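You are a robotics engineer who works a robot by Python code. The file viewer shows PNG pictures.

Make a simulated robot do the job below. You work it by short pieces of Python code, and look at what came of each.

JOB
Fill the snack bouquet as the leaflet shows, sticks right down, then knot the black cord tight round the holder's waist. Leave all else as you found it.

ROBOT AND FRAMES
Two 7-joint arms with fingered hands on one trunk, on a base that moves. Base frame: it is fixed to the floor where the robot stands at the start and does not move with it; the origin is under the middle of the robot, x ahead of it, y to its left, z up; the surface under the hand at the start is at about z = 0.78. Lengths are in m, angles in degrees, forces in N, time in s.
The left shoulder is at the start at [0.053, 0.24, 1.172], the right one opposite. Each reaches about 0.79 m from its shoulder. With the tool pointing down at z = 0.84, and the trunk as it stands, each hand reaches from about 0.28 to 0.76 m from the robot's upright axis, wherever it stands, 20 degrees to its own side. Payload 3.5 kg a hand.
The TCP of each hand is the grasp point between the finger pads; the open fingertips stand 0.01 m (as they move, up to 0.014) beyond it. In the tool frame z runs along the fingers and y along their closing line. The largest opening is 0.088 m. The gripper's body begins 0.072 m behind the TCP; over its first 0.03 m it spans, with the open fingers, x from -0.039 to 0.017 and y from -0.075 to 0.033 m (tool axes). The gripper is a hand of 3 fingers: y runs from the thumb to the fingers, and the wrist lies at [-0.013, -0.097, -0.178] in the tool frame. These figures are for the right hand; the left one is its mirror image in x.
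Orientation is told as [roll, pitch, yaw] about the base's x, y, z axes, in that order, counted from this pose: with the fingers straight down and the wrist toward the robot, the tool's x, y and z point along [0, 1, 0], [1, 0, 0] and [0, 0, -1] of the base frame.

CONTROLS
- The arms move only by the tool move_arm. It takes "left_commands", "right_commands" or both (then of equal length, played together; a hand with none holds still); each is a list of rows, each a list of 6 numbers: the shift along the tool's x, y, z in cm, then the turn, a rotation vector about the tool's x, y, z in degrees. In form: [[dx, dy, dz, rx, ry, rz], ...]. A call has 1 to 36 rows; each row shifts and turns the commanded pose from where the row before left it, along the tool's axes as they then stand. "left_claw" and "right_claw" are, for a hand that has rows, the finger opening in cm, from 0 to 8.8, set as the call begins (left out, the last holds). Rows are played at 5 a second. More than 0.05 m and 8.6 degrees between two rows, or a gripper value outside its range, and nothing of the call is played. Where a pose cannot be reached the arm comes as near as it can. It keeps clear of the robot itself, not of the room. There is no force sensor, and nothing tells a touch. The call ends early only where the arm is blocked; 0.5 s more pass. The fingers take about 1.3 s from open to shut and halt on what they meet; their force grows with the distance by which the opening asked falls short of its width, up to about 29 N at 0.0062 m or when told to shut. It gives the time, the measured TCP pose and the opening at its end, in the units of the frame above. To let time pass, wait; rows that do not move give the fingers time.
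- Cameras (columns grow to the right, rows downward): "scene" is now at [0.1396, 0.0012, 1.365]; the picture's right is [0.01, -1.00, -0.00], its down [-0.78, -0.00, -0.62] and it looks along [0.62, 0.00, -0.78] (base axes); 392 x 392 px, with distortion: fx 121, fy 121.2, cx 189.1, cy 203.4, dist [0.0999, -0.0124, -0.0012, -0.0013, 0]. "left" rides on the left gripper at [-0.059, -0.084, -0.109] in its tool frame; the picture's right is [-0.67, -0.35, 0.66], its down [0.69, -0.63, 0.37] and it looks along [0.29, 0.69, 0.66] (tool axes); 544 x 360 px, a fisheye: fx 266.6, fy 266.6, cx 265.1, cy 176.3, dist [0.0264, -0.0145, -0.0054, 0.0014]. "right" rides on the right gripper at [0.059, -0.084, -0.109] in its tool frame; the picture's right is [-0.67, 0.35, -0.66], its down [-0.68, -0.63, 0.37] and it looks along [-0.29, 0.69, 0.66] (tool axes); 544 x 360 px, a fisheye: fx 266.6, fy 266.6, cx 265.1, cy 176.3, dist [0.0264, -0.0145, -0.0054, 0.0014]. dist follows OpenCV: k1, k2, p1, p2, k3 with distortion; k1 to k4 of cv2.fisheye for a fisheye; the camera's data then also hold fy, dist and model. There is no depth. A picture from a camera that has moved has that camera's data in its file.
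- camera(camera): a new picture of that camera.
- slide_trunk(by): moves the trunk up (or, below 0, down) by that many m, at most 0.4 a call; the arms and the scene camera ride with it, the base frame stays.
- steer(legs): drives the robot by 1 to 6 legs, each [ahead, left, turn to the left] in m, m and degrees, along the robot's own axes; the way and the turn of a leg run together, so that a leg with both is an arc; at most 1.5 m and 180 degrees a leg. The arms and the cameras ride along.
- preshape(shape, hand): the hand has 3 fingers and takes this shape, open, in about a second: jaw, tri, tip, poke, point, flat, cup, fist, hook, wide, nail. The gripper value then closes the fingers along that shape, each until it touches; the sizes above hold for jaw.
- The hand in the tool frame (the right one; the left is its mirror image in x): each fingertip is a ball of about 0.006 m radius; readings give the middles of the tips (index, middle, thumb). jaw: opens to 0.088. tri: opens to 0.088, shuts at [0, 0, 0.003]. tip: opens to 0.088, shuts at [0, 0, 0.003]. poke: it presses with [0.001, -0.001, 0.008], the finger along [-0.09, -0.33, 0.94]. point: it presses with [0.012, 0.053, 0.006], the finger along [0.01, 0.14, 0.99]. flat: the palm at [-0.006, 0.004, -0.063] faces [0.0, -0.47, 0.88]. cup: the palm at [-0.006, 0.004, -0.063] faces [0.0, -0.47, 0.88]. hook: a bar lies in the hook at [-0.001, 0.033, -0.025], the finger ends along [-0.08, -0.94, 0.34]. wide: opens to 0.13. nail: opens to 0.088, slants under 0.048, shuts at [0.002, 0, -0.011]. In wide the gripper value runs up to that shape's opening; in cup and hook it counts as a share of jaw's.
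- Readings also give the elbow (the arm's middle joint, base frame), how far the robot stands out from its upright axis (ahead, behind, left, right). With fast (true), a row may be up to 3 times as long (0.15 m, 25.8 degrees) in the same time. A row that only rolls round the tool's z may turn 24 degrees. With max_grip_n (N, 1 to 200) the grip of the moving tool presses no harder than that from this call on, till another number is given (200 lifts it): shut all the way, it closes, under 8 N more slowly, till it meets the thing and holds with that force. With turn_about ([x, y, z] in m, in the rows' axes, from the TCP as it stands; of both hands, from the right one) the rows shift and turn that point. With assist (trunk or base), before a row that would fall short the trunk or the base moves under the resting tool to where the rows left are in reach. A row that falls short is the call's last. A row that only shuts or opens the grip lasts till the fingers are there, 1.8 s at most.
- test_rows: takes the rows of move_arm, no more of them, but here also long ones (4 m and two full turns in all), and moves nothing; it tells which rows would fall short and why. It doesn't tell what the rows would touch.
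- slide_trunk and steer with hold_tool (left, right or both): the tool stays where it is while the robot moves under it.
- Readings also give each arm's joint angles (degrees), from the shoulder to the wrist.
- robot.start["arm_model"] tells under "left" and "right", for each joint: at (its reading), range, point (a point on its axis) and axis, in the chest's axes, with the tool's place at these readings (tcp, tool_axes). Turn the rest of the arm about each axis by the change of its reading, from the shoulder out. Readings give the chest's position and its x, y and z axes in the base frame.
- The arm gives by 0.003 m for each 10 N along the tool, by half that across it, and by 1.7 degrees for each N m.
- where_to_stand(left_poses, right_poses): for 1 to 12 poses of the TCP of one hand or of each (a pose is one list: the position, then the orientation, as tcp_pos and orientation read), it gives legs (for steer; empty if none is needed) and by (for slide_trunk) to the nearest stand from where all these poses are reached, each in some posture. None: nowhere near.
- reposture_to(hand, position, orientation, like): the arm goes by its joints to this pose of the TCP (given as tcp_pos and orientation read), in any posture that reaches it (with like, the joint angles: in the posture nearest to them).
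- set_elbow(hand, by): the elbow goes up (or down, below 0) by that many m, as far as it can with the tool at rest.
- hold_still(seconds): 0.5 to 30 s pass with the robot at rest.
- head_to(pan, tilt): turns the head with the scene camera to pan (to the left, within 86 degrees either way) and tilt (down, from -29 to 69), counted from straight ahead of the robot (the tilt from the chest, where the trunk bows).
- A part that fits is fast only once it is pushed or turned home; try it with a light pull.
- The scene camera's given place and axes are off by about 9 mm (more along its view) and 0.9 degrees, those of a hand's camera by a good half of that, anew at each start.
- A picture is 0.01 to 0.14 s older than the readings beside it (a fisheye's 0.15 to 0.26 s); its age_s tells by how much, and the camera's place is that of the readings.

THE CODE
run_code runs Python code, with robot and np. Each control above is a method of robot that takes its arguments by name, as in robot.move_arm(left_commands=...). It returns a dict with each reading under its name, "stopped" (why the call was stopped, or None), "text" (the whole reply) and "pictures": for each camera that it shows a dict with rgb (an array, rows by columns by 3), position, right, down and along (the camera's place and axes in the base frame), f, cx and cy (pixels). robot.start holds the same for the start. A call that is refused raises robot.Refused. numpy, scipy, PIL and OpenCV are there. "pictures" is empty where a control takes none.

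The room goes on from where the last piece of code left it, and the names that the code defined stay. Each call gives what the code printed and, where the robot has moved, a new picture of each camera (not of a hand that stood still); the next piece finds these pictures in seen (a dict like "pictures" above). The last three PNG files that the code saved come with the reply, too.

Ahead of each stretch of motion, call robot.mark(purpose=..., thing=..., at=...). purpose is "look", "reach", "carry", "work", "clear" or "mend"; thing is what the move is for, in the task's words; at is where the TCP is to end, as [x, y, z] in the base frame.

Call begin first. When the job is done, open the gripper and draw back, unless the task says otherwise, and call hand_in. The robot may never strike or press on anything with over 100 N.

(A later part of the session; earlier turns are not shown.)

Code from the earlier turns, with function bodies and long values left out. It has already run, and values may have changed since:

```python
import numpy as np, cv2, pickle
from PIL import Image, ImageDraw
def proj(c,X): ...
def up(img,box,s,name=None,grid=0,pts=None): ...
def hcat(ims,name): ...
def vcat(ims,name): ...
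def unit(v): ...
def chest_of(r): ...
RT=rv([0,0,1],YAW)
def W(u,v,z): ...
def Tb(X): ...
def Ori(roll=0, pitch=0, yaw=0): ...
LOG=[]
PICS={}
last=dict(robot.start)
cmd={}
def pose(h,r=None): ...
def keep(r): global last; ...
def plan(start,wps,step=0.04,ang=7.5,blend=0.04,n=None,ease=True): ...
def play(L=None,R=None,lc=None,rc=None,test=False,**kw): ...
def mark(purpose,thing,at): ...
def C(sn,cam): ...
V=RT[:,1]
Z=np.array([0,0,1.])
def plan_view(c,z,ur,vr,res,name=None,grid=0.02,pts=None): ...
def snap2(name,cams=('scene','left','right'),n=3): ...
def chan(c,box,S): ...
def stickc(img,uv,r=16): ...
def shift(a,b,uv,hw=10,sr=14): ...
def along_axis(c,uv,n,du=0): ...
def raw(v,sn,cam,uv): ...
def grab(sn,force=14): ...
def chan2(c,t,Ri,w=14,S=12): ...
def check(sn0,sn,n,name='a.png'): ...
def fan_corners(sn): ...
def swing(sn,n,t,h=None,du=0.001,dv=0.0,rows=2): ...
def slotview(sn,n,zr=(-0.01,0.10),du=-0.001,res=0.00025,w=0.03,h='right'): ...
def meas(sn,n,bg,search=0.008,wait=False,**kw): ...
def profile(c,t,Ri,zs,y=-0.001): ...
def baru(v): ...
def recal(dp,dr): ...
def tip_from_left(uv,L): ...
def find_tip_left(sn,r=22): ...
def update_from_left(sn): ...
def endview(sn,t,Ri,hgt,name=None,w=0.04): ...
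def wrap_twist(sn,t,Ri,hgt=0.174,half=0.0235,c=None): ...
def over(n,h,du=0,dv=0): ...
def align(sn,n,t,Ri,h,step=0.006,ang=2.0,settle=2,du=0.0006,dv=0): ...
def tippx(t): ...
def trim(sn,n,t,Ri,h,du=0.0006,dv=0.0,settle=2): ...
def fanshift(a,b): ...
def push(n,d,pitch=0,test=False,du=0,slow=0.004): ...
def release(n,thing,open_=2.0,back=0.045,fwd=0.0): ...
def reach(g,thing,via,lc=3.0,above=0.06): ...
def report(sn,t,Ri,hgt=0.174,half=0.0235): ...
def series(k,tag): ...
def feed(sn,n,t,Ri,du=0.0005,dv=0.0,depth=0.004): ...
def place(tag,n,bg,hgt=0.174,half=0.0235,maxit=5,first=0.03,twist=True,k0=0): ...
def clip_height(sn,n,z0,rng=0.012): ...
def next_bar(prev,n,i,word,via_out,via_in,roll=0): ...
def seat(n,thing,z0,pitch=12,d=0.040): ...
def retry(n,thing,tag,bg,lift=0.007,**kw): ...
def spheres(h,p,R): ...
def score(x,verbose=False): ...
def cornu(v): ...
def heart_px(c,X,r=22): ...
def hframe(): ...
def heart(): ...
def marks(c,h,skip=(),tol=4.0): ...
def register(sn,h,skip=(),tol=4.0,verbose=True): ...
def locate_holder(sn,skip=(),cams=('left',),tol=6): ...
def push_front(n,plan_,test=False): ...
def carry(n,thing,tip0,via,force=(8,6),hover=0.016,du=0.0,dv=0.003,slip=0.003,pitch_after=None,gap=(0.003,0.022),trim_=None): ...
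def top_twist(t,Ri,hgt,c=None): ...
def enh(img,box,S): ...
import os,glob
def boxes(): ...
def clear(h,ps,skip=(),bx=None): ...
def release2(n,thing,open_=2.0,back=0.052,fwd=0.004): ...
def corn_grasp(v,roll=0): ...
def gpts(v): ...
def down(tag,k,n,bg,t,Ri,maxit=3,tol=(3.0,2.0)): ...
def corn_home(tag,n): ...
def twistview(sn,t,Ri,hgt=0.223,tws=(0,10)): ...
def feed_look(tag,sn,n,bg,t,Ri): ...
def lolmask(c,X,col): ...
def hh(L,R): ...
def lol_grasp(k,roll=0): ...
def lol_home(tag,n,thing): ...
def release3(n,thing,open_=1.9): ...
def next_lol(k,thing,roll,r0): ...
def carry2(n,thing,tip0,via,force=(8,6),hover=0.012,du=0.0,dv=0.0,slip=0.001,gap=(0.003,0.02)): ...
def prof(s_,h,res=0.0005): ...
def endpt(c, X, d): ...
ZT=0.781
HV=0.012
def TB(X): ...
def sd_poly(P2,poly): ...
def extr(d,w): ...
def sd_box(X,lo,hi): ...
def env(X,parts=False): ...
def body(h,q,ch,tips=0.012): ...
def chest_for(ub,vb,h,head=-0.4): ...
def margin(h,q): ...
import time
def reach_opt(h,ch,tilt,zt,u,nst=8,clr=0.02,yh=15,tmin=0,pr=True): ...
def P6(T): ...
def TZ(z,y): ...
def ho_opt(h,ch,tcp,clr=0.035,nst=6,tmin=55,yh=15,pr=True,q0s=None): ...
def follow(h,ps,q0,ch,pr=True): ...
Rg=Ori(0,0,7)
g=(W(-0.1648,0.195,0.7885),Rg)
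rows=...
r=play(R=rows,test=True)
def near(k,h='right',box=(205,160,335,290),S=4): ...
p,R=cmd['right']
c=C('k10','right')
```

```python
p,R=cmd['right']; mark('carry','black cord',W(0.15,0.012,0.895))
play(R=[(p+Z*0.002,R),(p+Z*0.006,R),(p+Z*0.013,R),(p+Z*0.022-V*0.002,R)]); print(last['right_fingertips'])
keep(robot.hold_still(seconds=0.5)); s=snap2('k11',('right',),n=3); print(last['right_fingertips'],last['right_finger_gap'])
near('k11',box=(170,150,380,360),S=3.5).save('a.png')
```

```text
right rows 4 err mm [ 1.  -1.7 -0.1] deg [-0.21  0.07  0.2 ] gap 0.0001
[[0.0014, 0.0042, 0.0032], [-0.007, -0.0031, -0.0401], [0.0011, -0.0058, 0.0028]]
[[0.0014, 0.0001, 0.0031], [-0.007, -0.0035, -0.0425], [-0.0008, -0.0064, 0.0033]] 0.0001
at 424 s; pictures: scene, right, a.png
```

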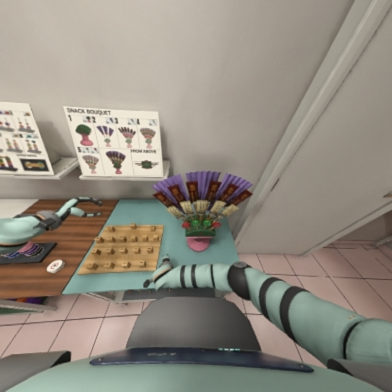

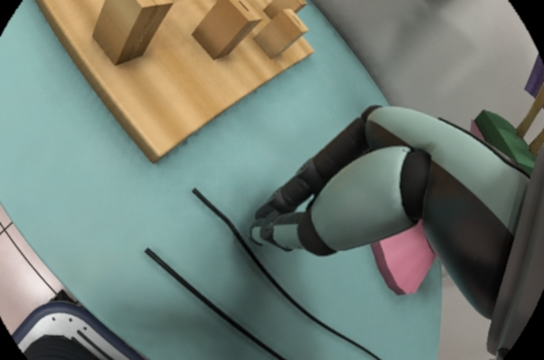

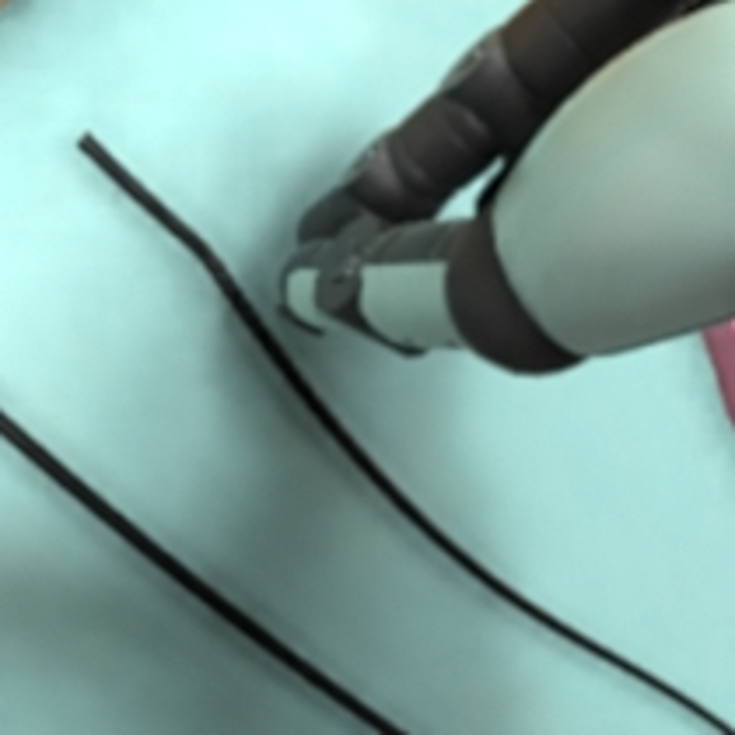

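```python
vcat([hcat([plan_view(C(k,'right'),0.7827,(-0.20,-0.14),(0.10,0.24),0.00025,grid=0.01) for k in ks],None) for ks in(('k7','k9'),('k10','k11'))],'a.png')
hcat([near(k,box=(235,185,305,260),S=7) for k in('k10','k11')],'b.png')
hcat([near('k8',box=(195,270,265,345),S=7),near('k8',box=(270,120,340,195),S=7)],'c.png')
print(LOG[-1][:900])
```

```text
t: 423.8
left_tcp_pos: [0.5586, 0.1465, 1.1487]
left_orientation: [-47.9, -17.6, 24.8]
left_finger_gap: 0.0288
left_shape: jaw
left_fingertips: [[-0.0043, 0.0197, 0.0026], [0.0089, 0.0211, 0.0042], [0.0014, -0.0216, 0.0021]]
left_joint angles: [-19.0, 90.1, -2.3, 114.6, -39.1, -0.3, 169.5]
left_elbow: [0.118, 0.2573, 1.3246]
right_tcp_pos: [0.4709, -0.1132, 0.8094]
right_orientation: [-0.2, 0.1, 13.6]
right_finger_gap: 0.0001
right_shape: tip
right_fingertips: [[0.0014, 0.0042, 0.0032], [-0.007, -0.0031, -0.0401], [0.0011, -0.0058, 0.0028]]
right_joint angles: [40.1, -7.2, -88.5, 64.0, 24.5, -83.5, 117.3]
right_elbow: [0.3788, -0.4118, 1.0995]
right joints allow a turn about the tool's z of: [0.0, -110.0]
trunk travel left (down, up): [-0.403, 0.052]
robot x, y, heading: [0.1682, -0.2832, 6.2]
stands out: [0.467, 0.234, 0.605, 0.307]
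chest position: [0.1451, -0.2828, 1.3291]
chest axes:
at 424 s; pictures: a.png, b.png, c.png
```

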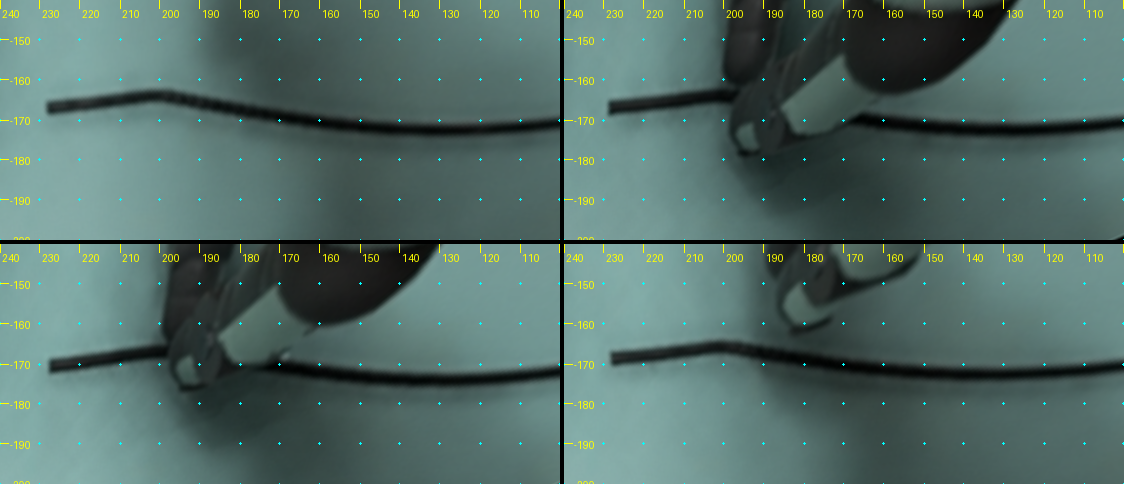

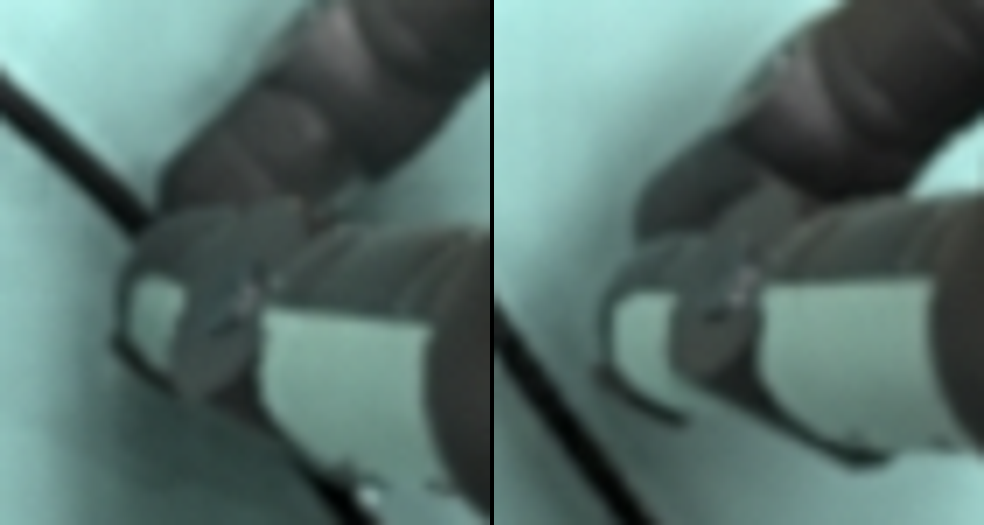

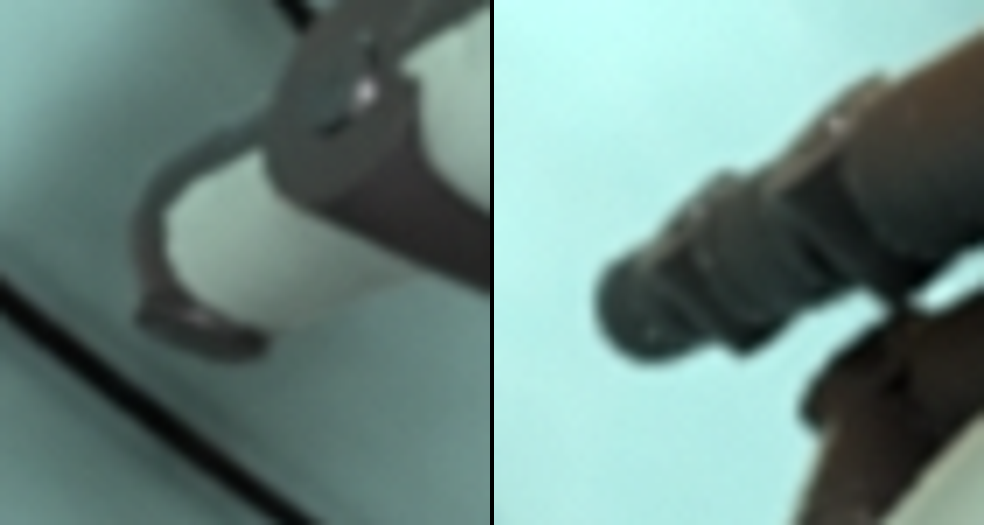

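```python
Rg=Ori(0,0,7); xy=(-0.1672,0.193); g=(W(*xy,0.7892),Rg)
mark('mend','black cord',g[0])
play(R=[(W(*xy,z),Rg) for z in(0.806,0.80,0.795,0.791,0.7892,0.7892)],rc=1.2,max_grip_n=200)
print(last['right_fingertips'],Tb(pose('right')[0]))
play(R=[g]*4,rc=0.03); print(last['right_fingertips'],Tb(pose('right')[0]))
keep(robot.hold_still(seconds=0.5)); s=snap2('k12',('right',),n=3); print(last['right_fingertips'],last['right_finger_gap'],Tb(s['right']['tool'][0]))
c=C('k12','right'); hcat([near('k12'),plan_view(c,0.7827,(-0.20,-0.12),(0.15,0.24),0.0002,grid=0.01)],'a.png')
```

```text
right rows 6 err mm [0.8 0.1 1.2] deg [-0.2  -0.02  0.3 ] gap 0.0117
[[-0.0003, 0.0117, 0.0032], [-0.0082, -0.0029, -0.0393], [0.0002, -0.0125, 0.0019]] [-0.1664  0.1931  0.7904]
right rows 4 err mm [-0.1 -0.9 -0.7] deg [-0.21  0.07  0.3 ] gap 0.0
[[0.0056, -0.0209, -0.0103], [-0.0091, -0.0024, -0.0428], [-0.0046, 0.011, -0.0049]] [-0.1673  0.1921  0.7885]
[[0.0061, -0.0191, -0.009], [-0.008, 0.002, -0.0442], [-0.0018, 0.0142, -0.0063]] 0.0007 [-0.1674  0.1926  0.7889]
at 428 s; pictures: scene, right, a.png
```

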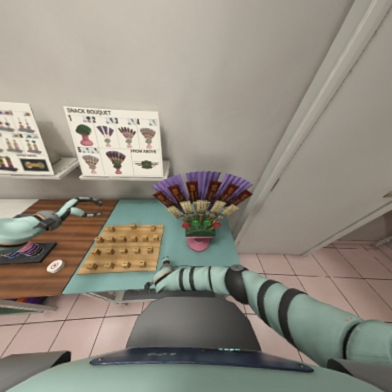

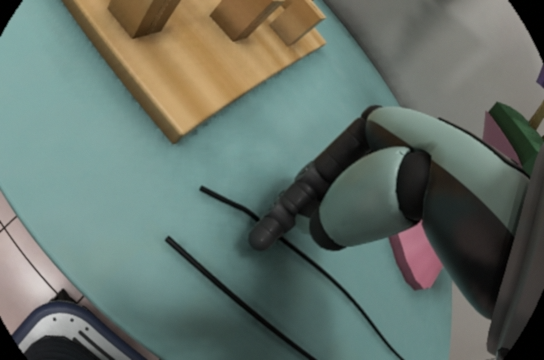

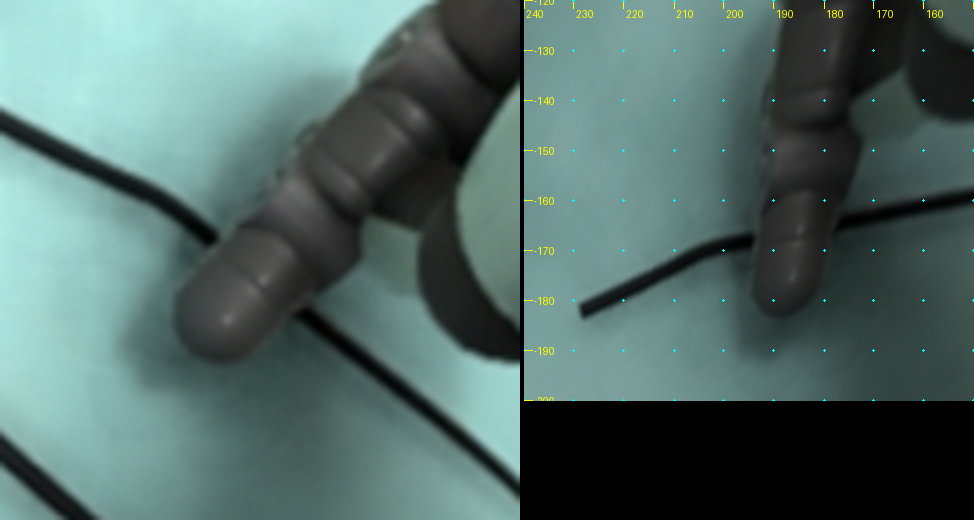

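```python
p,R=cmd['right']; mark('mend','black cord',W(-0.166,0.185,0.785))
play(R=[(p+Z*0.012,R),(p+Z*0.026,R)],max_grip_n=5)
r=keep(robot.preshape(shape='nail',hand='right')); print(last['right_fingertips'],last['right_finger_gap'])
keep(robot.hold_still(seconds=0.5)); s=snap2('k13',('right',),n=3); c=C('k13','right')
hcat([Image.fromarray(np.clip(c['rgb']*1.4,0,255).astype(np.uint8)),plan_view(c,0.7827,(-0.235,-0.125),(0.08,0.24),0.0003,grid=0.01)],'a.png')
```

```text
right rows 2 err mm [ 0.9 -1.1  0.5] deg [-0.21  0.07  0.3 ] gap 0.0001
[[0.0003, 0.0442, 0.0038], [-0.0074, -0.0033, -0.04], [-0.0002, -0.048, 0.0016]] 0.0797
at 430 s; pictures: scene, right, a.png
```

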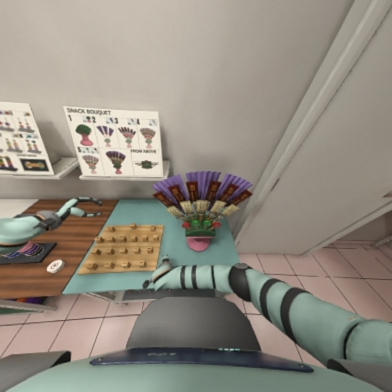

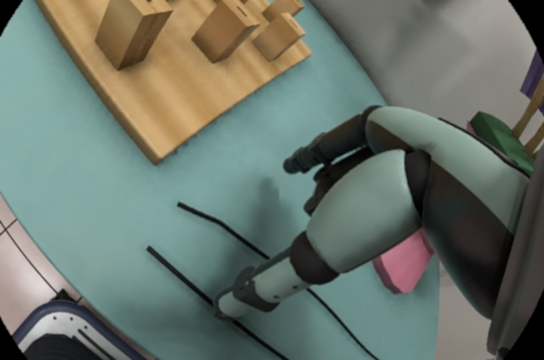

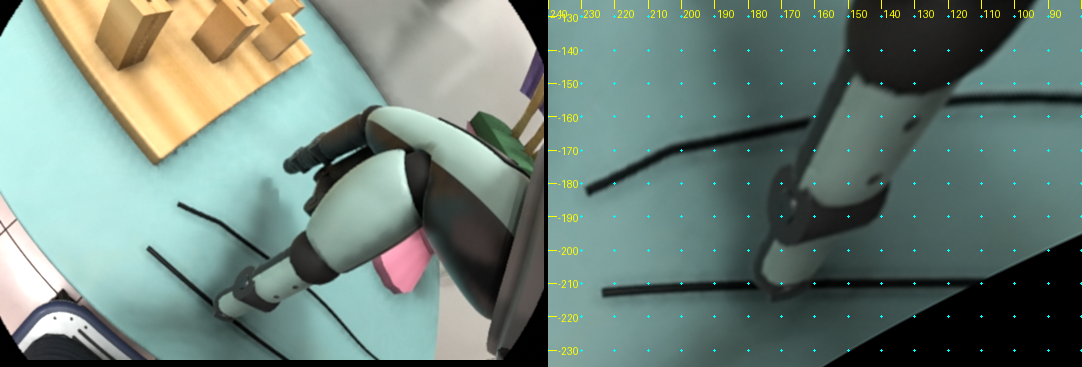

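```python
Rg=Ori(0,0,12); xy=(-0.1668,0.189)
play(R=[(W(*xy,z),Ori(0,0,y_)) for z,y_ in((0.814,9),(0.811,11),(0.808,12),(0.805,12),(0.802,12),(0.80,12),(0.798,12))],rc=1.3,max_grip_n=5)
keep(robot.hold_still(seconds=0.5)); s=snap2('k14',('right',),n=3); print(last['right_fingertips'],last['right_finger_gap'],Tb(s['right']['tool'][0]))
near('k14').save('a.png')
```

```text
right rows 7 err mm [ 0.6 -0.3  0. ] deg [0.1  0.02 0.2 ] gap 0.0152
[[0.0031, 0.0101, -0.0115], [-0.0066, -0.0038, -0.0408], [0.002, -0.0127, -0.0122]] 0.0131 [-0.1668  0.189   0.7976]
at 432 s; pictures: scene, right, a.png
```

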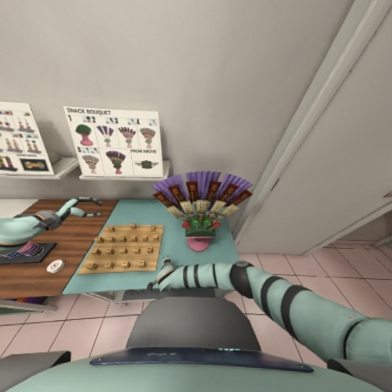

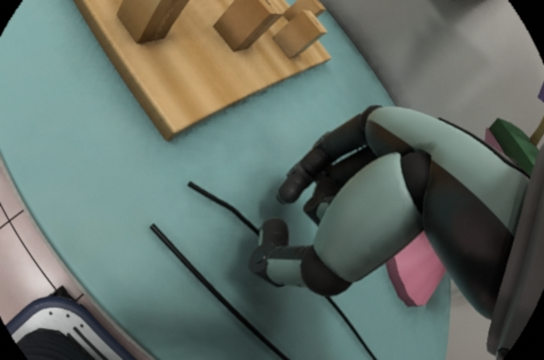

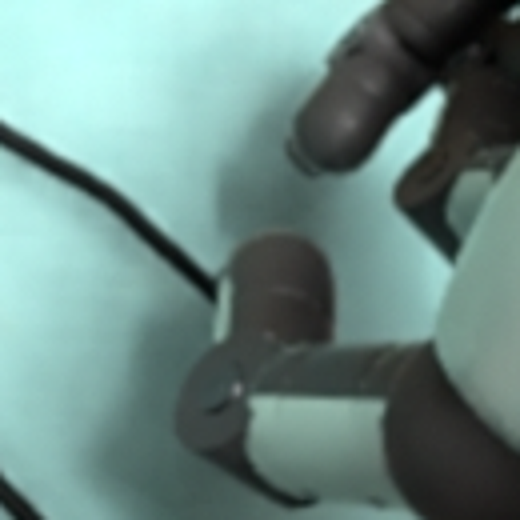

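```python
xy=(-0.1655,0.1875)
play(R=[(W(*xy,z),Rg) for z in (0.79,0.782,0.777,0.775)])
keep(robot.hold_still(seconds=0.5)); s=snap2('k15',('right',),n=3); print(last['right_fingertips'],last['right_finger_gap'],Tb(s['right']['tool'][0]))
c=C('k15','right'); hcat([near('k15'),plan_view(c,0.7827,(-0.20,-0.12),(0.15,0.24),0.0002,grid=0.01)],'a.png')
```

```text
right rows 4 err mm [ 0.9 -1.   0.5] deg [0.1  0.02 0.2 ] gap 0.0131
[[0.0027, 0.0127, -0.0103], [-0.0064, -0.0033, -0.0396], [0.002, -0.0127, -0.0122]] 0.0134 [-0.165   0.1862  0.7758]
at 435 s; pictures: scene, right, a.png
```

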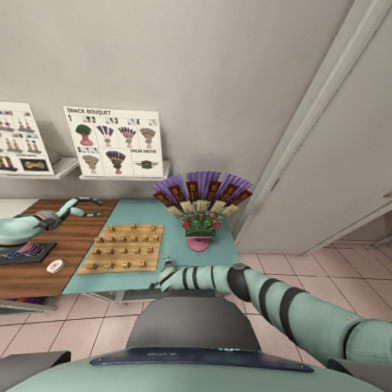

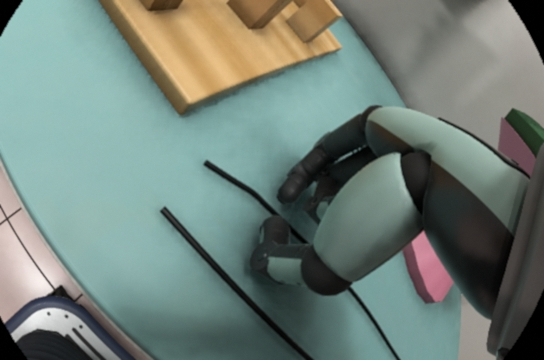

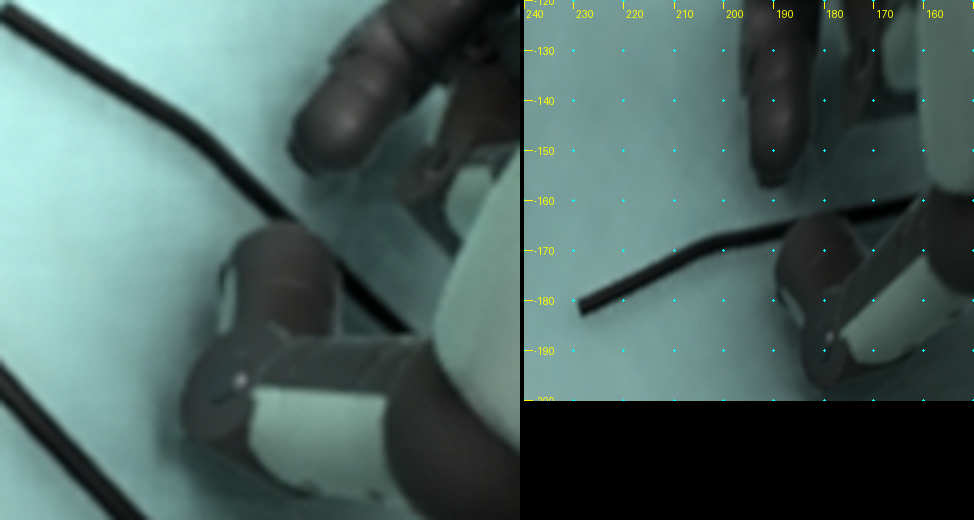

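```python
p,R=cmd['right']
play(R=[(p-Z*0.001,R)]*5,rc=0,max_grip_n=5); print(last['right_fingertips'],last['t'])
keep(robot.hold_still(seconds=0.5)); s=snap2('k16',('right',),n=3); print(last['right_fingertips'],last['right_finger_gap'],Tb(s['right']['tool'][0]))
c=C('k16','right'); hcat([near('k16'),plan_view(c,0.7827,(-0.20,-0.12),(0.15,0.24),0.0002,grid=0.01)],'a.png')
```

```text
right rows 5 err mm [ 0.7 -0.5  1.9] deg [ 0.22 -0.06  0.2 ] gap 0.0001
[[0.0025, 0.0035, -0.0103], [-0.0064, -0.0033, -0.0396], [0.0019, -0.0061, -0.0113]] 436.2
[[0.0025, 0.0035, -0.0103], [-0.0071, -0.0028, -0.0445], [0.0019, -0.0061, -0.0113]] 0.0001 [-0.1647  0.1866  0.7759]
at 437 s; pictures: scene, right, a.png
```

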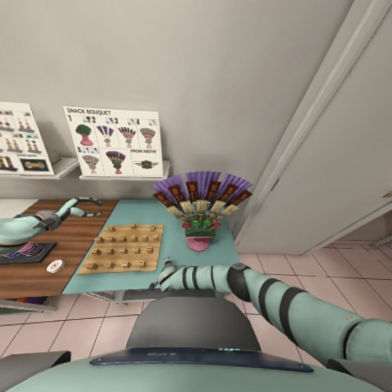

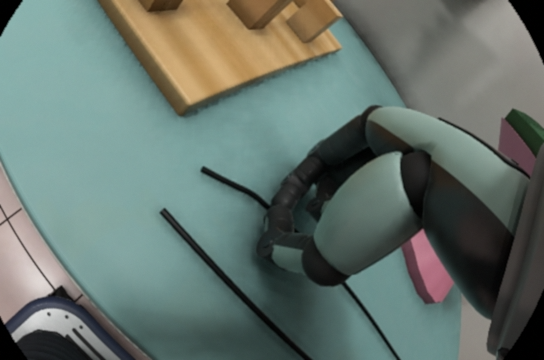

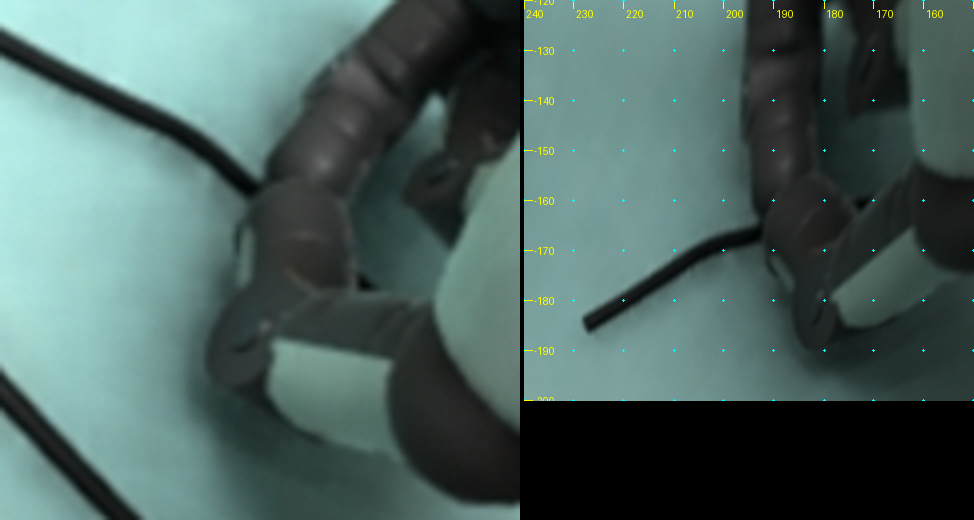

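```python
p,R=cmd['right']; mark('carry','black cord',W(0.15,0.012,0.895))
r=play(R=[(p+Z*0.004,R),(p+Z*0.012,R),(p+Z*0.020,R),(p+Z*0.028-V*0.002,R)]); print(last['right_fingertips']); im0=r['pictures']['right']['rgb']
keep(robot.hold_still(seconds=0.5)); s=snap2('k17',('right',),n=3); print(last['right_fingertips'],last['right_finger_gap'])
hcat([up(np.clip(im0*1.5,0,255).astype(np.uint8),(170,130,380,340),2.5),near('k17',box=(170,130,380,340),S=2.5)],'a.png')
```

```text
right rows 4 err mm [-0.8 -0.9  0.6] deg [0.2  0.04 0.3 ] gap 0.0001
[[0.0025, 0.0035, -0.0103], [-0.0071, -0.0028, -0.0483], [0.0019, -0.0061, -0.0113]]
Traceback (most recent call last):
  File "code214", line 2, in <module>
    r=play(R=[(p+Z*0.004,R),(p+Z*0.012,R),(p+Z*0.020,R),(p+Z*0.028-V*0.002,R)]); print(last['right_fingertips']); im0=r['pictures']['right']['rgb']
                                                                                                                      ~~~~~~~~~~~~~^^^^^^^^^
KeyError: 'right'
at 438 s; pictures: scene, right
```

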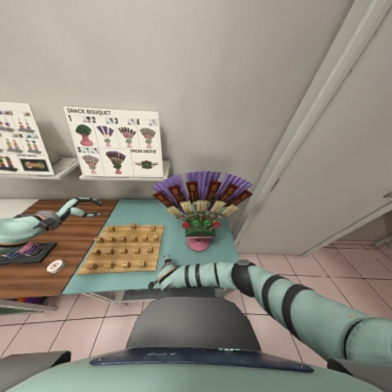

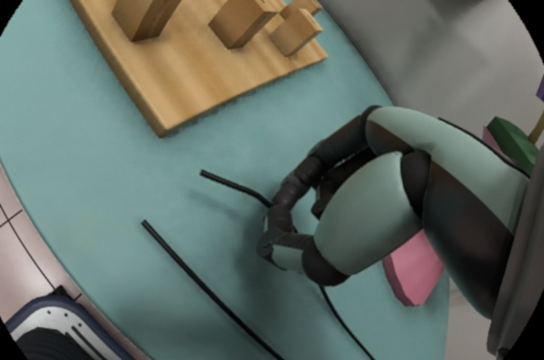

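```python
keep(robot.hold_still(seconds=1.0)); s=snap2('k17',('right',),n=3); print(last['right_fingertips'],last['right_finger_gap'])
hcat([near(k,box=(170,130,380,360),S=2.5) for k in('k16','k17')],'a.png')
```

```text
[[0.0025, 0.0035, -0.0103], [-0.0071, -0.0028, -0.0483], [0.0019, -0.0061, -0.0113]] 0.0001
at 439 s; pictures: scene, a.png
```

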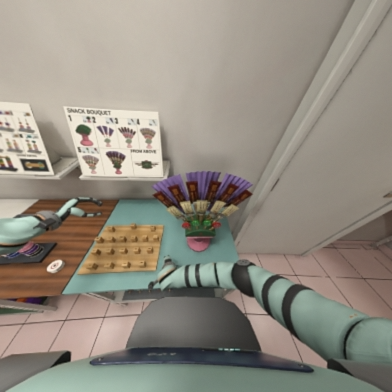

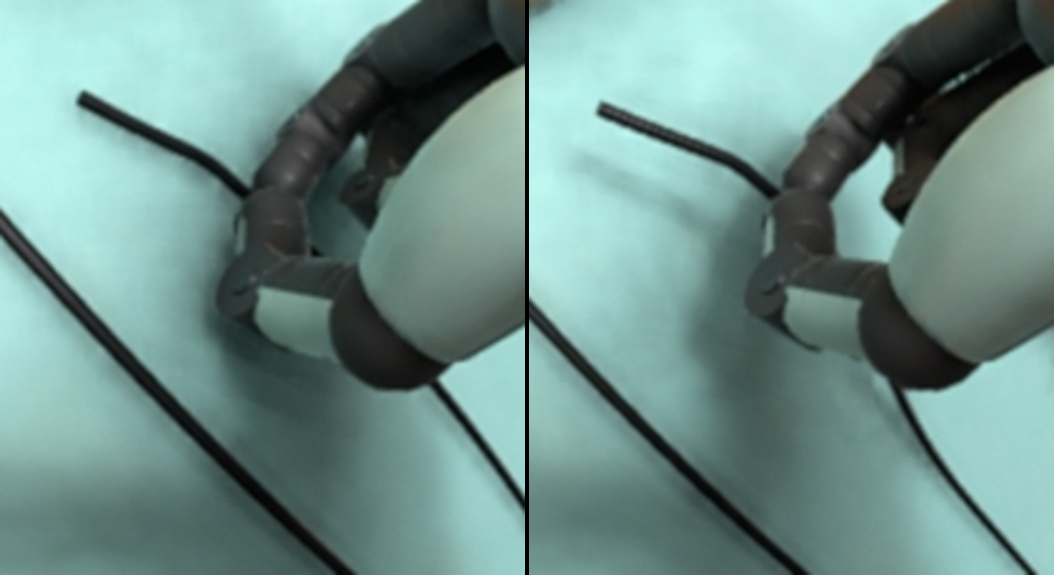

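```python
RP=[(W(-0.155,0.13,0.885),Ori(25,0,8)),(W(-0.135,0.02,0.965),Ori(50,0,0))]
b=plan(cmd['right'],RP,step=0.03,ang=6); r=play(R=b,test=True); q,o=follow('right',b,last['right_joint angles'],chest_of(last))
if 'every row' in r['text'] and min(o[1:])[0]>0.012:
    play(R=b); keep(robot.hold_still(seconds=0.5)); s=snap2('k18',('right','scene','left'),n=3); print(last['right_fingertips'])
    hcat([near('k18',box=(170,130,380,360),S=2.5),up(s['scene']['rgb'],(130,200,270,320),4.5)],'a.png')
```

```text
TEST 11 every row is in reach
right fingertips at the last pose, as now bent (base frame): [[0.524, -0.287, 0.974], [0.521, -0.323, 0.991], [0.514, -0.289, 0.974]]
right min clr (0.019, 10, 'table', 0.0, 21) max err 0.0 min margin 21 q end [ 29.  49. -72. 118.   1. -38. 133.]
right rows 11 err mm [ 0.9 -2.1  1.2] deg [-0.  -0.   0.3] gap 0.0001
[[0.0025, 0.0035, -0.0103], [-0.0071, -0.0028, -0.0483], [0.0019, -0.0061, -0.0113]]
at 442 s; pictures: scene, right, a.png
```

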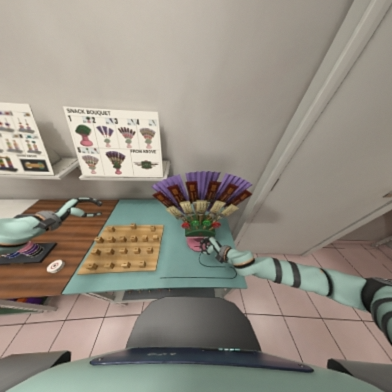

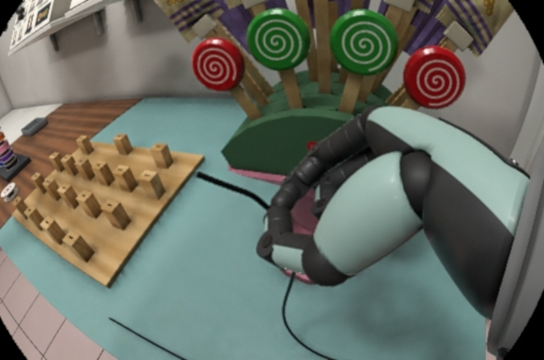

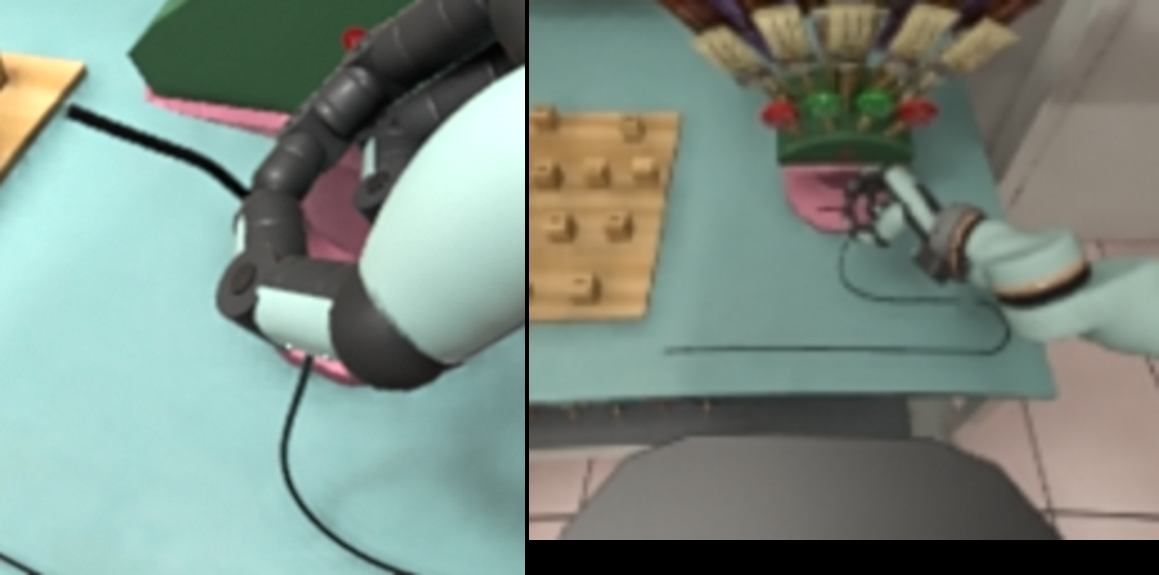

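```python
import shutil,importlib.util
print([ (x,importlib.util.find_spec(x) is not None) for x in('numba','matplotlib','skimage')], os.cpu_count())
hcat([Image.fromarray(PICS['k18']['left']['rgb']),Image.fromarray(PICS['k17']['right']['rgb'])],'a.png')
hcat([plan_view(C('k18','right'),0.7827,(-0.25,0.0),(-0.1,0.25),0.0006,grid=0.02),plan_view(C('k18','scene'),0.7827,(-0.26,0.0),(-0.25,0.25),0.0008,grid=0.02)],'b.png')
c=C('k18','right'); print(Tb(c['position']),Tb(c['tool'][0]))
```

```text
[('numba', False), ('matplotlib', False), ('skimage', False)] 2
[-0.2175 -0.0217  1.0737] [-0.1341  0.0183  0.9666]
at 442 s; pictures: a.png, b.png
```

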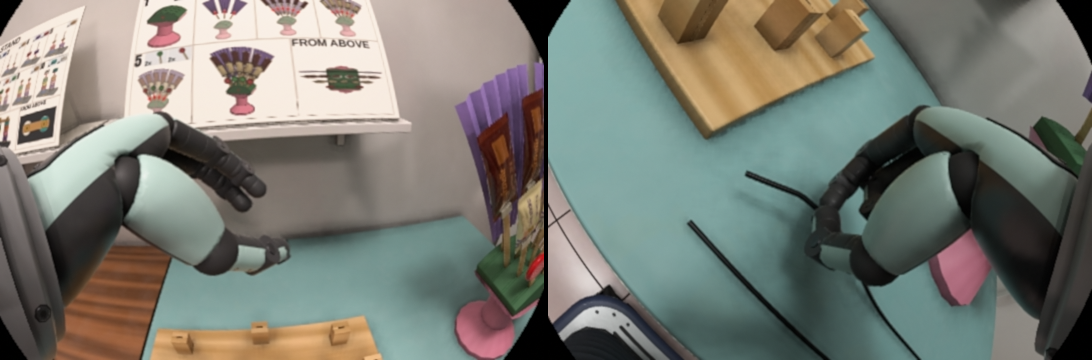

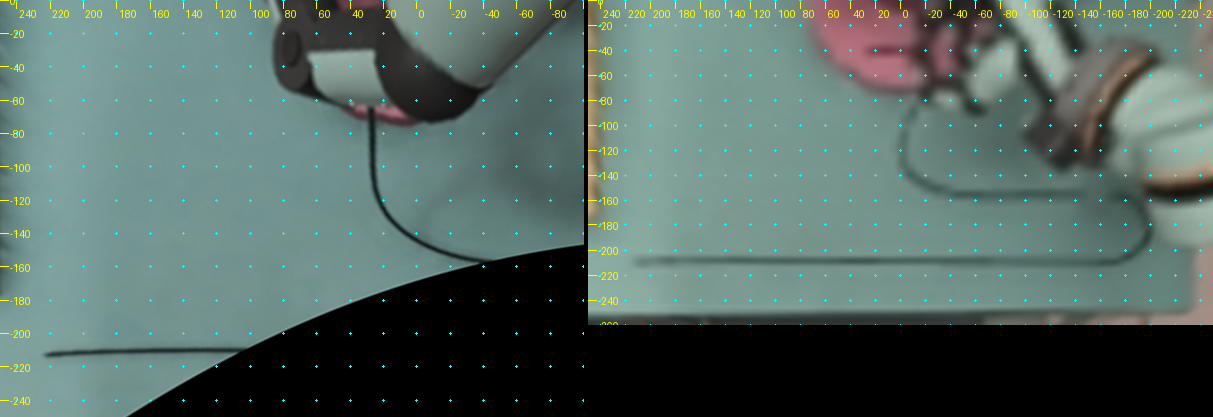

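```python
src='''
from scipy.linalg import cho_factor,cho_solve
RC=0.00165; L0=0.01; NN=90
PIN=np.array([0.002,-0.001,-0.008])
def chain(a,b,r0,r1,k): return [list(np.array(a)+(np.array(b)-a)*f)+[r0+(r1-r0)*f] for f in np.linspace(0,1,k)]
def hand_sph(h,open_=0.0):
    o=open_/2
    s=chain((0.002,0.010+o,-0.014),(0.003,0.022+o,-0.022),0.006,0.007,3)+chain((0.003,0.027+o*0.7,-0.03),(0.003,0.025,-0.066),0.008,0.011,5)
    s+=chain((0.002,-0.011-o,-0.012),(0.002,-0.026-o,-0.014),0.006,0.007,3)+chain((0.002,-0.031-o*0.7,-0.023),(0.0,-0.036,-0.04),0.008,0.011,3)
    s+=[[-0.008,0.008,-0.046,0.012],[-0.01,0.024,-0.052,0.011],[0,-0.035,-0.064,0.022],[-0.005,0.01,-0.075,0.022],[-0.01,-0.02,-0.09,0.033],[-0.012,-0.06,-0.13,0.04],[0.062,-0.092,-0.117,0.03],[0.03,-0.1,-0.14,0.022],[-0.013,-0.097,-0.178,0.047]]
    s=np.array(s)
    if h=='left': s[:,0]*=-1
    return s
def pin_of(h): return PIN*([-1,1,1] if h=='left' else 1)
def tool_at(h,P,R): return np.array(P)-R@pin_of(h),R      # table coordinates
def holder_sd(X):
    u,v,z=X.T; r=np.hypot(u,v-HV)
    d=sd_poly(np.stack([r,z],1),[(-0.1,0.70),(0.077,0.70),(0.077,0.788),(0.0358,0.828),(0.0358,0.883),(0.0565,0.918),(0.0565,0.99),(-0.1,0.99)])
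    return np.minimum(d,sd_box(X,(-0.057,HV-0.087,0.916),(0.057,HV+0.087,0.96)))
def segseg(a0,a1,b0,b1):
    d1=a1-a0; d2=b1-b0; r=a0-b0; A=(d1*d1).sum(1); E=(d2*d2).sum(1); F=(d2*r).sum(1); Cc=(d1*r).sum(1); B=(d1*d2).sum(1); den=A*E-B*B+1e-14
    s=np.clip((B*F-Cc*E)/den,0,1); t=np.clip((B*s+F)/E,0,1); s=np.clip((B*t-Cc)/A,0,1); return s,t
class Rod:
    def __init__(S,x,Lg=0.042,mu=0.6,muc=0.5,ky=1e9):
        S.x=np.array(x); S.Lg=Lg; S.mu=mu; S.muc=muc; S.ky=ky; S.grip={}; S.hands={}; S.open={'left':0.0,'right':0.0}; S.d0=np.zeros((NN-2,3)); S.log=[]
        D=np.zeros((NN-2,NN)); i=np.arange(NN-2); D[i,i]=1; D[i,i+1]=-2; D[i,i+2]=1; S.D=D; S.HB=np.kron(D.T@D,np.eye(3)); S.lag=None
    def copy(S):
        import copy; o=copy.copy(S); o.x=S.x.copy(); o.d0=S.d0.copy(); o.grip=dict(S.grip); o.hands=dict(S.hands); o.open=dict(S.open); o.log=list(S.log); return o
    def at(S,s): f=np.clip(s/L0,0,NN-1.001); i=int(f); return S.x[i]+(S.x[i+1]-S.x[i])*(f-i),unit(S.x[i+1]-S.x[i])
    def contacts(S,x,m=0.0015):
        I=[];Wt=[];Nn=[];G=[];MU=[]
        def add(i,w,n,g,mu): I.append(i);Wt.append(w);Nn.append(n);G.append(g);MU.append(np.full(len(g),mu))
        def single(i,n,g,mu): add(np.stack([i]*4,1),np.tile([1.,0,0,0],(len(i),1)),n,g,mu)
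        g=x[:,2]-ZT-RC; i=np.nonzero((g<m)&(g>-0.006)&(x[:,0]>-0.26)&(x[:,1]>-0.228))[0]; single(i,np.tile([0,0,1.],(len(i),1)),g[i],S.mu)
        i=np.nonzero(np.hypot(x[:,0],x[:,1]-HV)<0.11)[0]
        if len(i):
            d=holder_sd((x[i][None]+np.vstack([np.zeros(3),np.eye(3)*2e-5])[:,None]).reshape(-1,3)).reshape(4,-1); k=d[0]-RC<m; n=(d[1:]-d[0]).T[k]
            single(i[k],n/(np.linalg.norm(n,axis=1,keepdims=True)+1e-12),d[0][k]-RC,S.mu)
        for h,(c,r) in S.sph.items():
            dv=x[:,None]-c; d=np.linalg.norm(dv,axis=2); g=d-r-RC
            if h in S.grip: k=int(S.grip[h][0]/L0); g[max(0,k-1):k+3]=1
            j=g.argmin(1); a=np.arange(NN); i=np.nonzero(g[a,j]<m)[0]; single(i,dv[i,j[i]]/d[i,j[i],None],g[i,j[i]],0.0)
        mid=(x[1:]+x[:-1])/2; a,b=np.nonzero(np.triu(((mid[:,None]-mid)**2).sum(2)<0.0135**2,4))
        if len(a):
            s,t=segseg(x[a],x[a+1],x[b],x[b+1]); w=np.stack([1-s,s,t-1,-t],1); ii=np.stack([a,a+1,b,b+1],1); dv=(x[ii]*w[...,None]).sum(1); d=np.linalg.norm(dv,axis=1)+1e-12; k=d-2*RC<m
            add(ii[k],w[k],dv[k]/d[k,None],d[k]-2*RC,S.muc); S.near=(d<0.007).any()
        else: S.near=False
        return [np.concatenate(q) for q in(I,Wt,Nn,G,MU)]
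    def step(S,iters=6):
        x0=S.x.copy(); x=x0.copy(); kb=S.Lg**3/L0**3; ks=1e4; kc=1e3; kg=1e4; cd=0.6; eps=4e-5
        S.sph={h:(p+hand_sph(h,S.open[h])[:,:3]@R.T,hand_sph(h,S.open[h])[:,3]) for h,(p,R) in S.hands.items()}
        gi=[];gx=[]
        for h,(s,tl) in S.grip.items():
            p,R=S.hands[h]; P=p+R@pin_of(h); tdir=R@tl; i=int(s/L0); a=s-i*L0; gi+=[i,i+1]; gx+=[P-tdir*a,P+tdir*(L0-a)]
        gi=np.array(gi,int); gx=np.array(gx).reshape(-1,3)
        I,Wt,Nn,G,MU=S.contacts(x); k=(G<0)&(MU>0); fI,fW,fN,fF=I[k],Wt[k],Nn[k],MU[k]*kc*-G[k]
        fP=np.eye(3)-fN[:,:,None]*fN[:,None]
        def scat(g,H,I,Wt,gv,Hm):
            np.add.at(g,I,Wt[...,None]*gv[:,None]); one=Wt[:,1]==0; one&=Wt[:,2]==0; one&=Wt[:,3]==0
            np.add.at(H,(I[one,0],I[one,0]),Hm[one]*Wt[one,0,None,None]**2); o=~one
            if o.any(): np.add.at(H,(I[o][:,:,None],I[o][:,None,:]),Wt[o][:,:,None,None,None]*Wt[o][:,None,:,None,None]*Hm[o][:,None,None])
        for it in range(iters):
            if it: I,Wt,Nn,G,MU=S.contacts(x)
            xl=x.copy(); base=(xl[I]*Wt[...,None]).sum(1)
            def E(y):
                e=np.linalg.norm(np.diff(y,axis=0),axis=1)-L0; gg=np.minimum(G+(((y[I]*Wt[...,None]).sum(1)-base)*Nn).sum(1),0); ut=np.einsum('kij,kj->ki',fP,((y-x0)[fI]*fW[...,None]).sum(1))
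                return 0.5*ks*e@e+0.5*kb*((S.D@y-S.d0)**2).sum()+L0*y[:,2].sum()+0.5*kc*gg@gg+0.5*kg*((y[gi]-gx)**2).sum()+0.5*cd*((y-x0)**2).sum()+fF@np.sqrt((ut**2).sum(1)+eps**2)
            g=kb*S.D.T@(S.D@x-S.d0)+cd*(x-x0); g[:,2]+=L0; H=np.zeros((NN,NN,3,3)); a=np.arange(NN-1)
            e=np.diff(x,axis=0); l=np.linalg.norm(e,axis=1); t=e/l[:,None]; f=ks*(l-L0); g[:-1]-=f[:,None]*t; g[1:]+=f[:,None]*t
            tt=t[:,:,None]*t[:,None]; K=ks*tt+(np.maximum(f,0)/l)[:,None,None]*(np.eye(3)-tt); H[a,a]+=K; H[a+1,a+1]+=K; H[a,a+1]-=K; H[a+1,a]-=K
            k=G<2e-5; scat(g,H,I[k],Wt[k],kc*np.minimum(G[k],0)[:,None]*Nn[k],kc*Nn[k][:,:,None]*Nn[k][:,None])
            ut=np.einsum('kij,kj->ki',fP,((x-x0)[fI]*fW[...,None]).sum(1)); nr=np.sqrt((ut**2).sum(1)+eps**2)
            scat(g,H,fI,fW,(fF/nr)[:,None]*ut,(fF/nr)[:,None,None]*fP)
            g[gi]+=kg*(x[gi]-gx); H[gi,gi]+=kg*np.eye(3)
            Hm=H.transpose(0,2,1,3).reshape(3*NN,3*NN)+kb*S.HB; Hm[np.diag_indices(3*NN)]+=cd
            dx=-cho_solve(cho_factor(Hm,check_finite=False),g.ravel(),check_finite=False).reshape(-1,3); mx=np.abs(dx).max(); al=min(1,0.0013/mx); E0=E(x)
            for k in range(6):
                if E(x+al*dx)<=E0: break
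                al*=0.4
            x=x+al*dx
            if mx<1.5e-5: break
        S.x=x
        if S.ky<1e8:
            t0=x0[2:]-x0[:-2]; t1=x[2:]-x[:-2]; t0/=np.linalg.norm(t0,axis=1,keepdims=True); t1/=np.linalg.norm(t1,axis=1,keepdims=True)
            S.d0=S.d0-((S.d0*t1).sum(1)/(1+(t0*t1).sum(1)))[:,None]*(t0+t1); el=S.D@x-S.d0; el-=(el*t1).sum(1)[:,None]*t1; m=np.linalg.norm(el,axis=1)+1e-12; S.d0=S.d0+el*np.maximum(0,1-S.ky*L0**2/m)[:,None]
        return np.abs(x-x0).max()
    def settle(S,n=40):
        for i in range(n):
            if S.step()<6e-5: break
    def move(S,L=None,R=None,ds=0.0012,da=1.5,settle=15,blend=0.03):
        w={h:q for h,q in(('left',L),('right',R)) if q}; n=max(len(plan(S.hands[h],q,ds,da,blend,ease=False)) for h,q in w.items())
        P={h:plan(S.hands[h],q,ds,da,blend,n=n,ease=False) for h,q in w.items()}
        for i in range(n):
            for h in P: S.hands[h]=P[h][i]
            S.step()
        S.settle(settle); return S
    def take(S,h,sign):
        p,R=S.hands[h]; P=p+R@pin_of(h); ss=np.arange(0,0.889,0.001); X=np.stack([np.interp(ss,np.arange(NN)*L0,S.x[:,k]) for k in range(3)],1); i=np.argmin(np.linalg.norm(X-P,axis=1))
        S.grip[h]=(min(ss[i],0.8889),np.array([sign,0,0.])); S.open[h]=0; S.settle(8); return ss[i],np.linalg.norm(X[i]-P)
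def draw(S,size=380,ur=(-0.28,0.22),vr=(-0.25,0.25),side=True):
    k=size/(vr[1]-vr[0]); Hh=int((ur[1]-ur[0])*k); im=Image.new('RGB',(size,Hh+(int(0.24*k) if side else 0)),(235,240,240)); d=ImageDraw.Draw(im)
    T=lambda X:((vr[1]-X[1])*k,(ur[1]-X[0])*k); F=lambda X:((vr[1]-X[1])*k,Hh+(1.01-X[2])*k)
    def circ(c,r,**kw): d.ellipse([c[0]-r*k,c[1]-r*k,c[0]+r*k,c[1]+r*k],**kw)
    circ(T((0,HV)),0.077,fill=(250,200,215)); circ(T((0,HV)),0.036,fill=(230,130,160)); d.line([T((-0.26,vr[0])),T((-0.26,vr[1]))],fill='gray')
    if side: d.polygon([F((0,HV+s*r,z)) for s,q in((1,1),(-1,-1)) for r,z in[(0.077,ZT),(0.077,0.788),(0.036,0.828),(0.036,0.883),(0.087,0.918),(0.087,0.95)][::q]],fill=(250,200,215)); d.line([F((0,vr[0],ZT)),F((0,vr[1],ZT))],fill='gray')
    for h,(p,R) in S.hands.items():
        s=hand_sph(h,S.open[h])
        for c,r in zip(p+s[:,:3]@R.T,s[:,3]):
            for P_ in((T,F) if side else (T,)): circ(P_(c),r,outline=(90,160,255) if h=='left' else (90,200,110))
    x=S.x
    for P_,key in (((T,lambda i:x[i,2]+x[i+1,2]),(F,lambda i:-x[i,0]-x[i+1,0])) if side else ((T,lambda i:x[i,2]+x[i+1,2]),)):
        for i in sorted(range(NN-1),key=key):
            f=i/(NN-1); a,b=np.array(P_(x[i])),np.array(P_(x[i+1])); d.line([tuple(a+(b-a)*0.15),tuple(b-(b-a)*0.15)],fill=(255,255,255),width=7); d.line([tuple(a),tuple(b)],fill=(int(230*(1-f)),0,int(230*f)),width=3)
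    return im
def TT(T): return TB(T[0]),RT.T@T[1]
def BB(T): return W(*T[0]),RT@T[1]
def OT(roll=0,pitch=0,yaw=0): return RT.T@Ori(roll,pitch,yaw)
def overlay(c,x,box=None,S=2,gain=1.3):
    h,w=c['rgb'].shape[:2]; box=box or (0,0,w,h); im=up(np.clip(c['rgb']*gain,0,255).astype(np.uint8),box,S); d=ImageDraw.Draw(im)
    for q in (proj(c,W(0,0,0)+x@RT.T)-[box[0]-.5,box[1]-.5])*S: d.ellipse([q[0]-1,q[1]-1,q[0]+1,q[1]+1],fill=(255,0,0))
    return im
def resample(P):
    P=np.array(P); s=np.r_[0,np.cumsum(np.linalg.norm(np.diff(P,axis=0),axis=1))]; print('length',s[-1].round(3)); return np.stack([np.interp(np.arange(NN)*s[-1]/(NN-1),s,P[:,k]) for k in range(3)],1)
'''
open('lib12.py','w').write(src); exec(src)
zc=ZT+RC
P=[(-0.172,0.228,zc),(-0.165,0.187,zc),(-0.156,0.13,zc),(-0.157,-0.176,zc)]+[(-0.183+0.026*np.cos(a),-0.176-0.026*np.sin(a),zc) for a in np.linspace(0,np.pi,12)[1:]]+[(-0.211,0.223,zc)]
X0=resample(P); t0=time.time(); ims=[]; SIM={}
for Lg in(0.03,0.045):
    S=Rod(X0,Lg=Lg); S.hands['right']=TT(PICS['k16']['right']['tool']); print(S.take('right',-1))
    S.move(R=[TT(PICS['k17']['right']['tool'])]); a_=overlay(C('k17','right'),S.x,(150,130,420,360),1.8)
    S.move(R=[TT(RP[0]),TT(PICS['k18']['right']['tool'])]); SIM[Lg]=S
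    ims.append(hcat([a_,overlay(C('k18','right'),S.x,(150,130,420,360),1.8),overlay(C('k18','scene'),S.x,(150,215,260,300),4)],None)); print(time.time()-t0)
vcat(ims,'a.png')
```

```text
length 0.886
(np.float64(0.04), np.float64(0.0015823510147508228))
2.572974681854248
(np.float64(0.04), np.float64(0.0015823510147508228))
5.346120834350586
at 442 s; pictures: a.png
```

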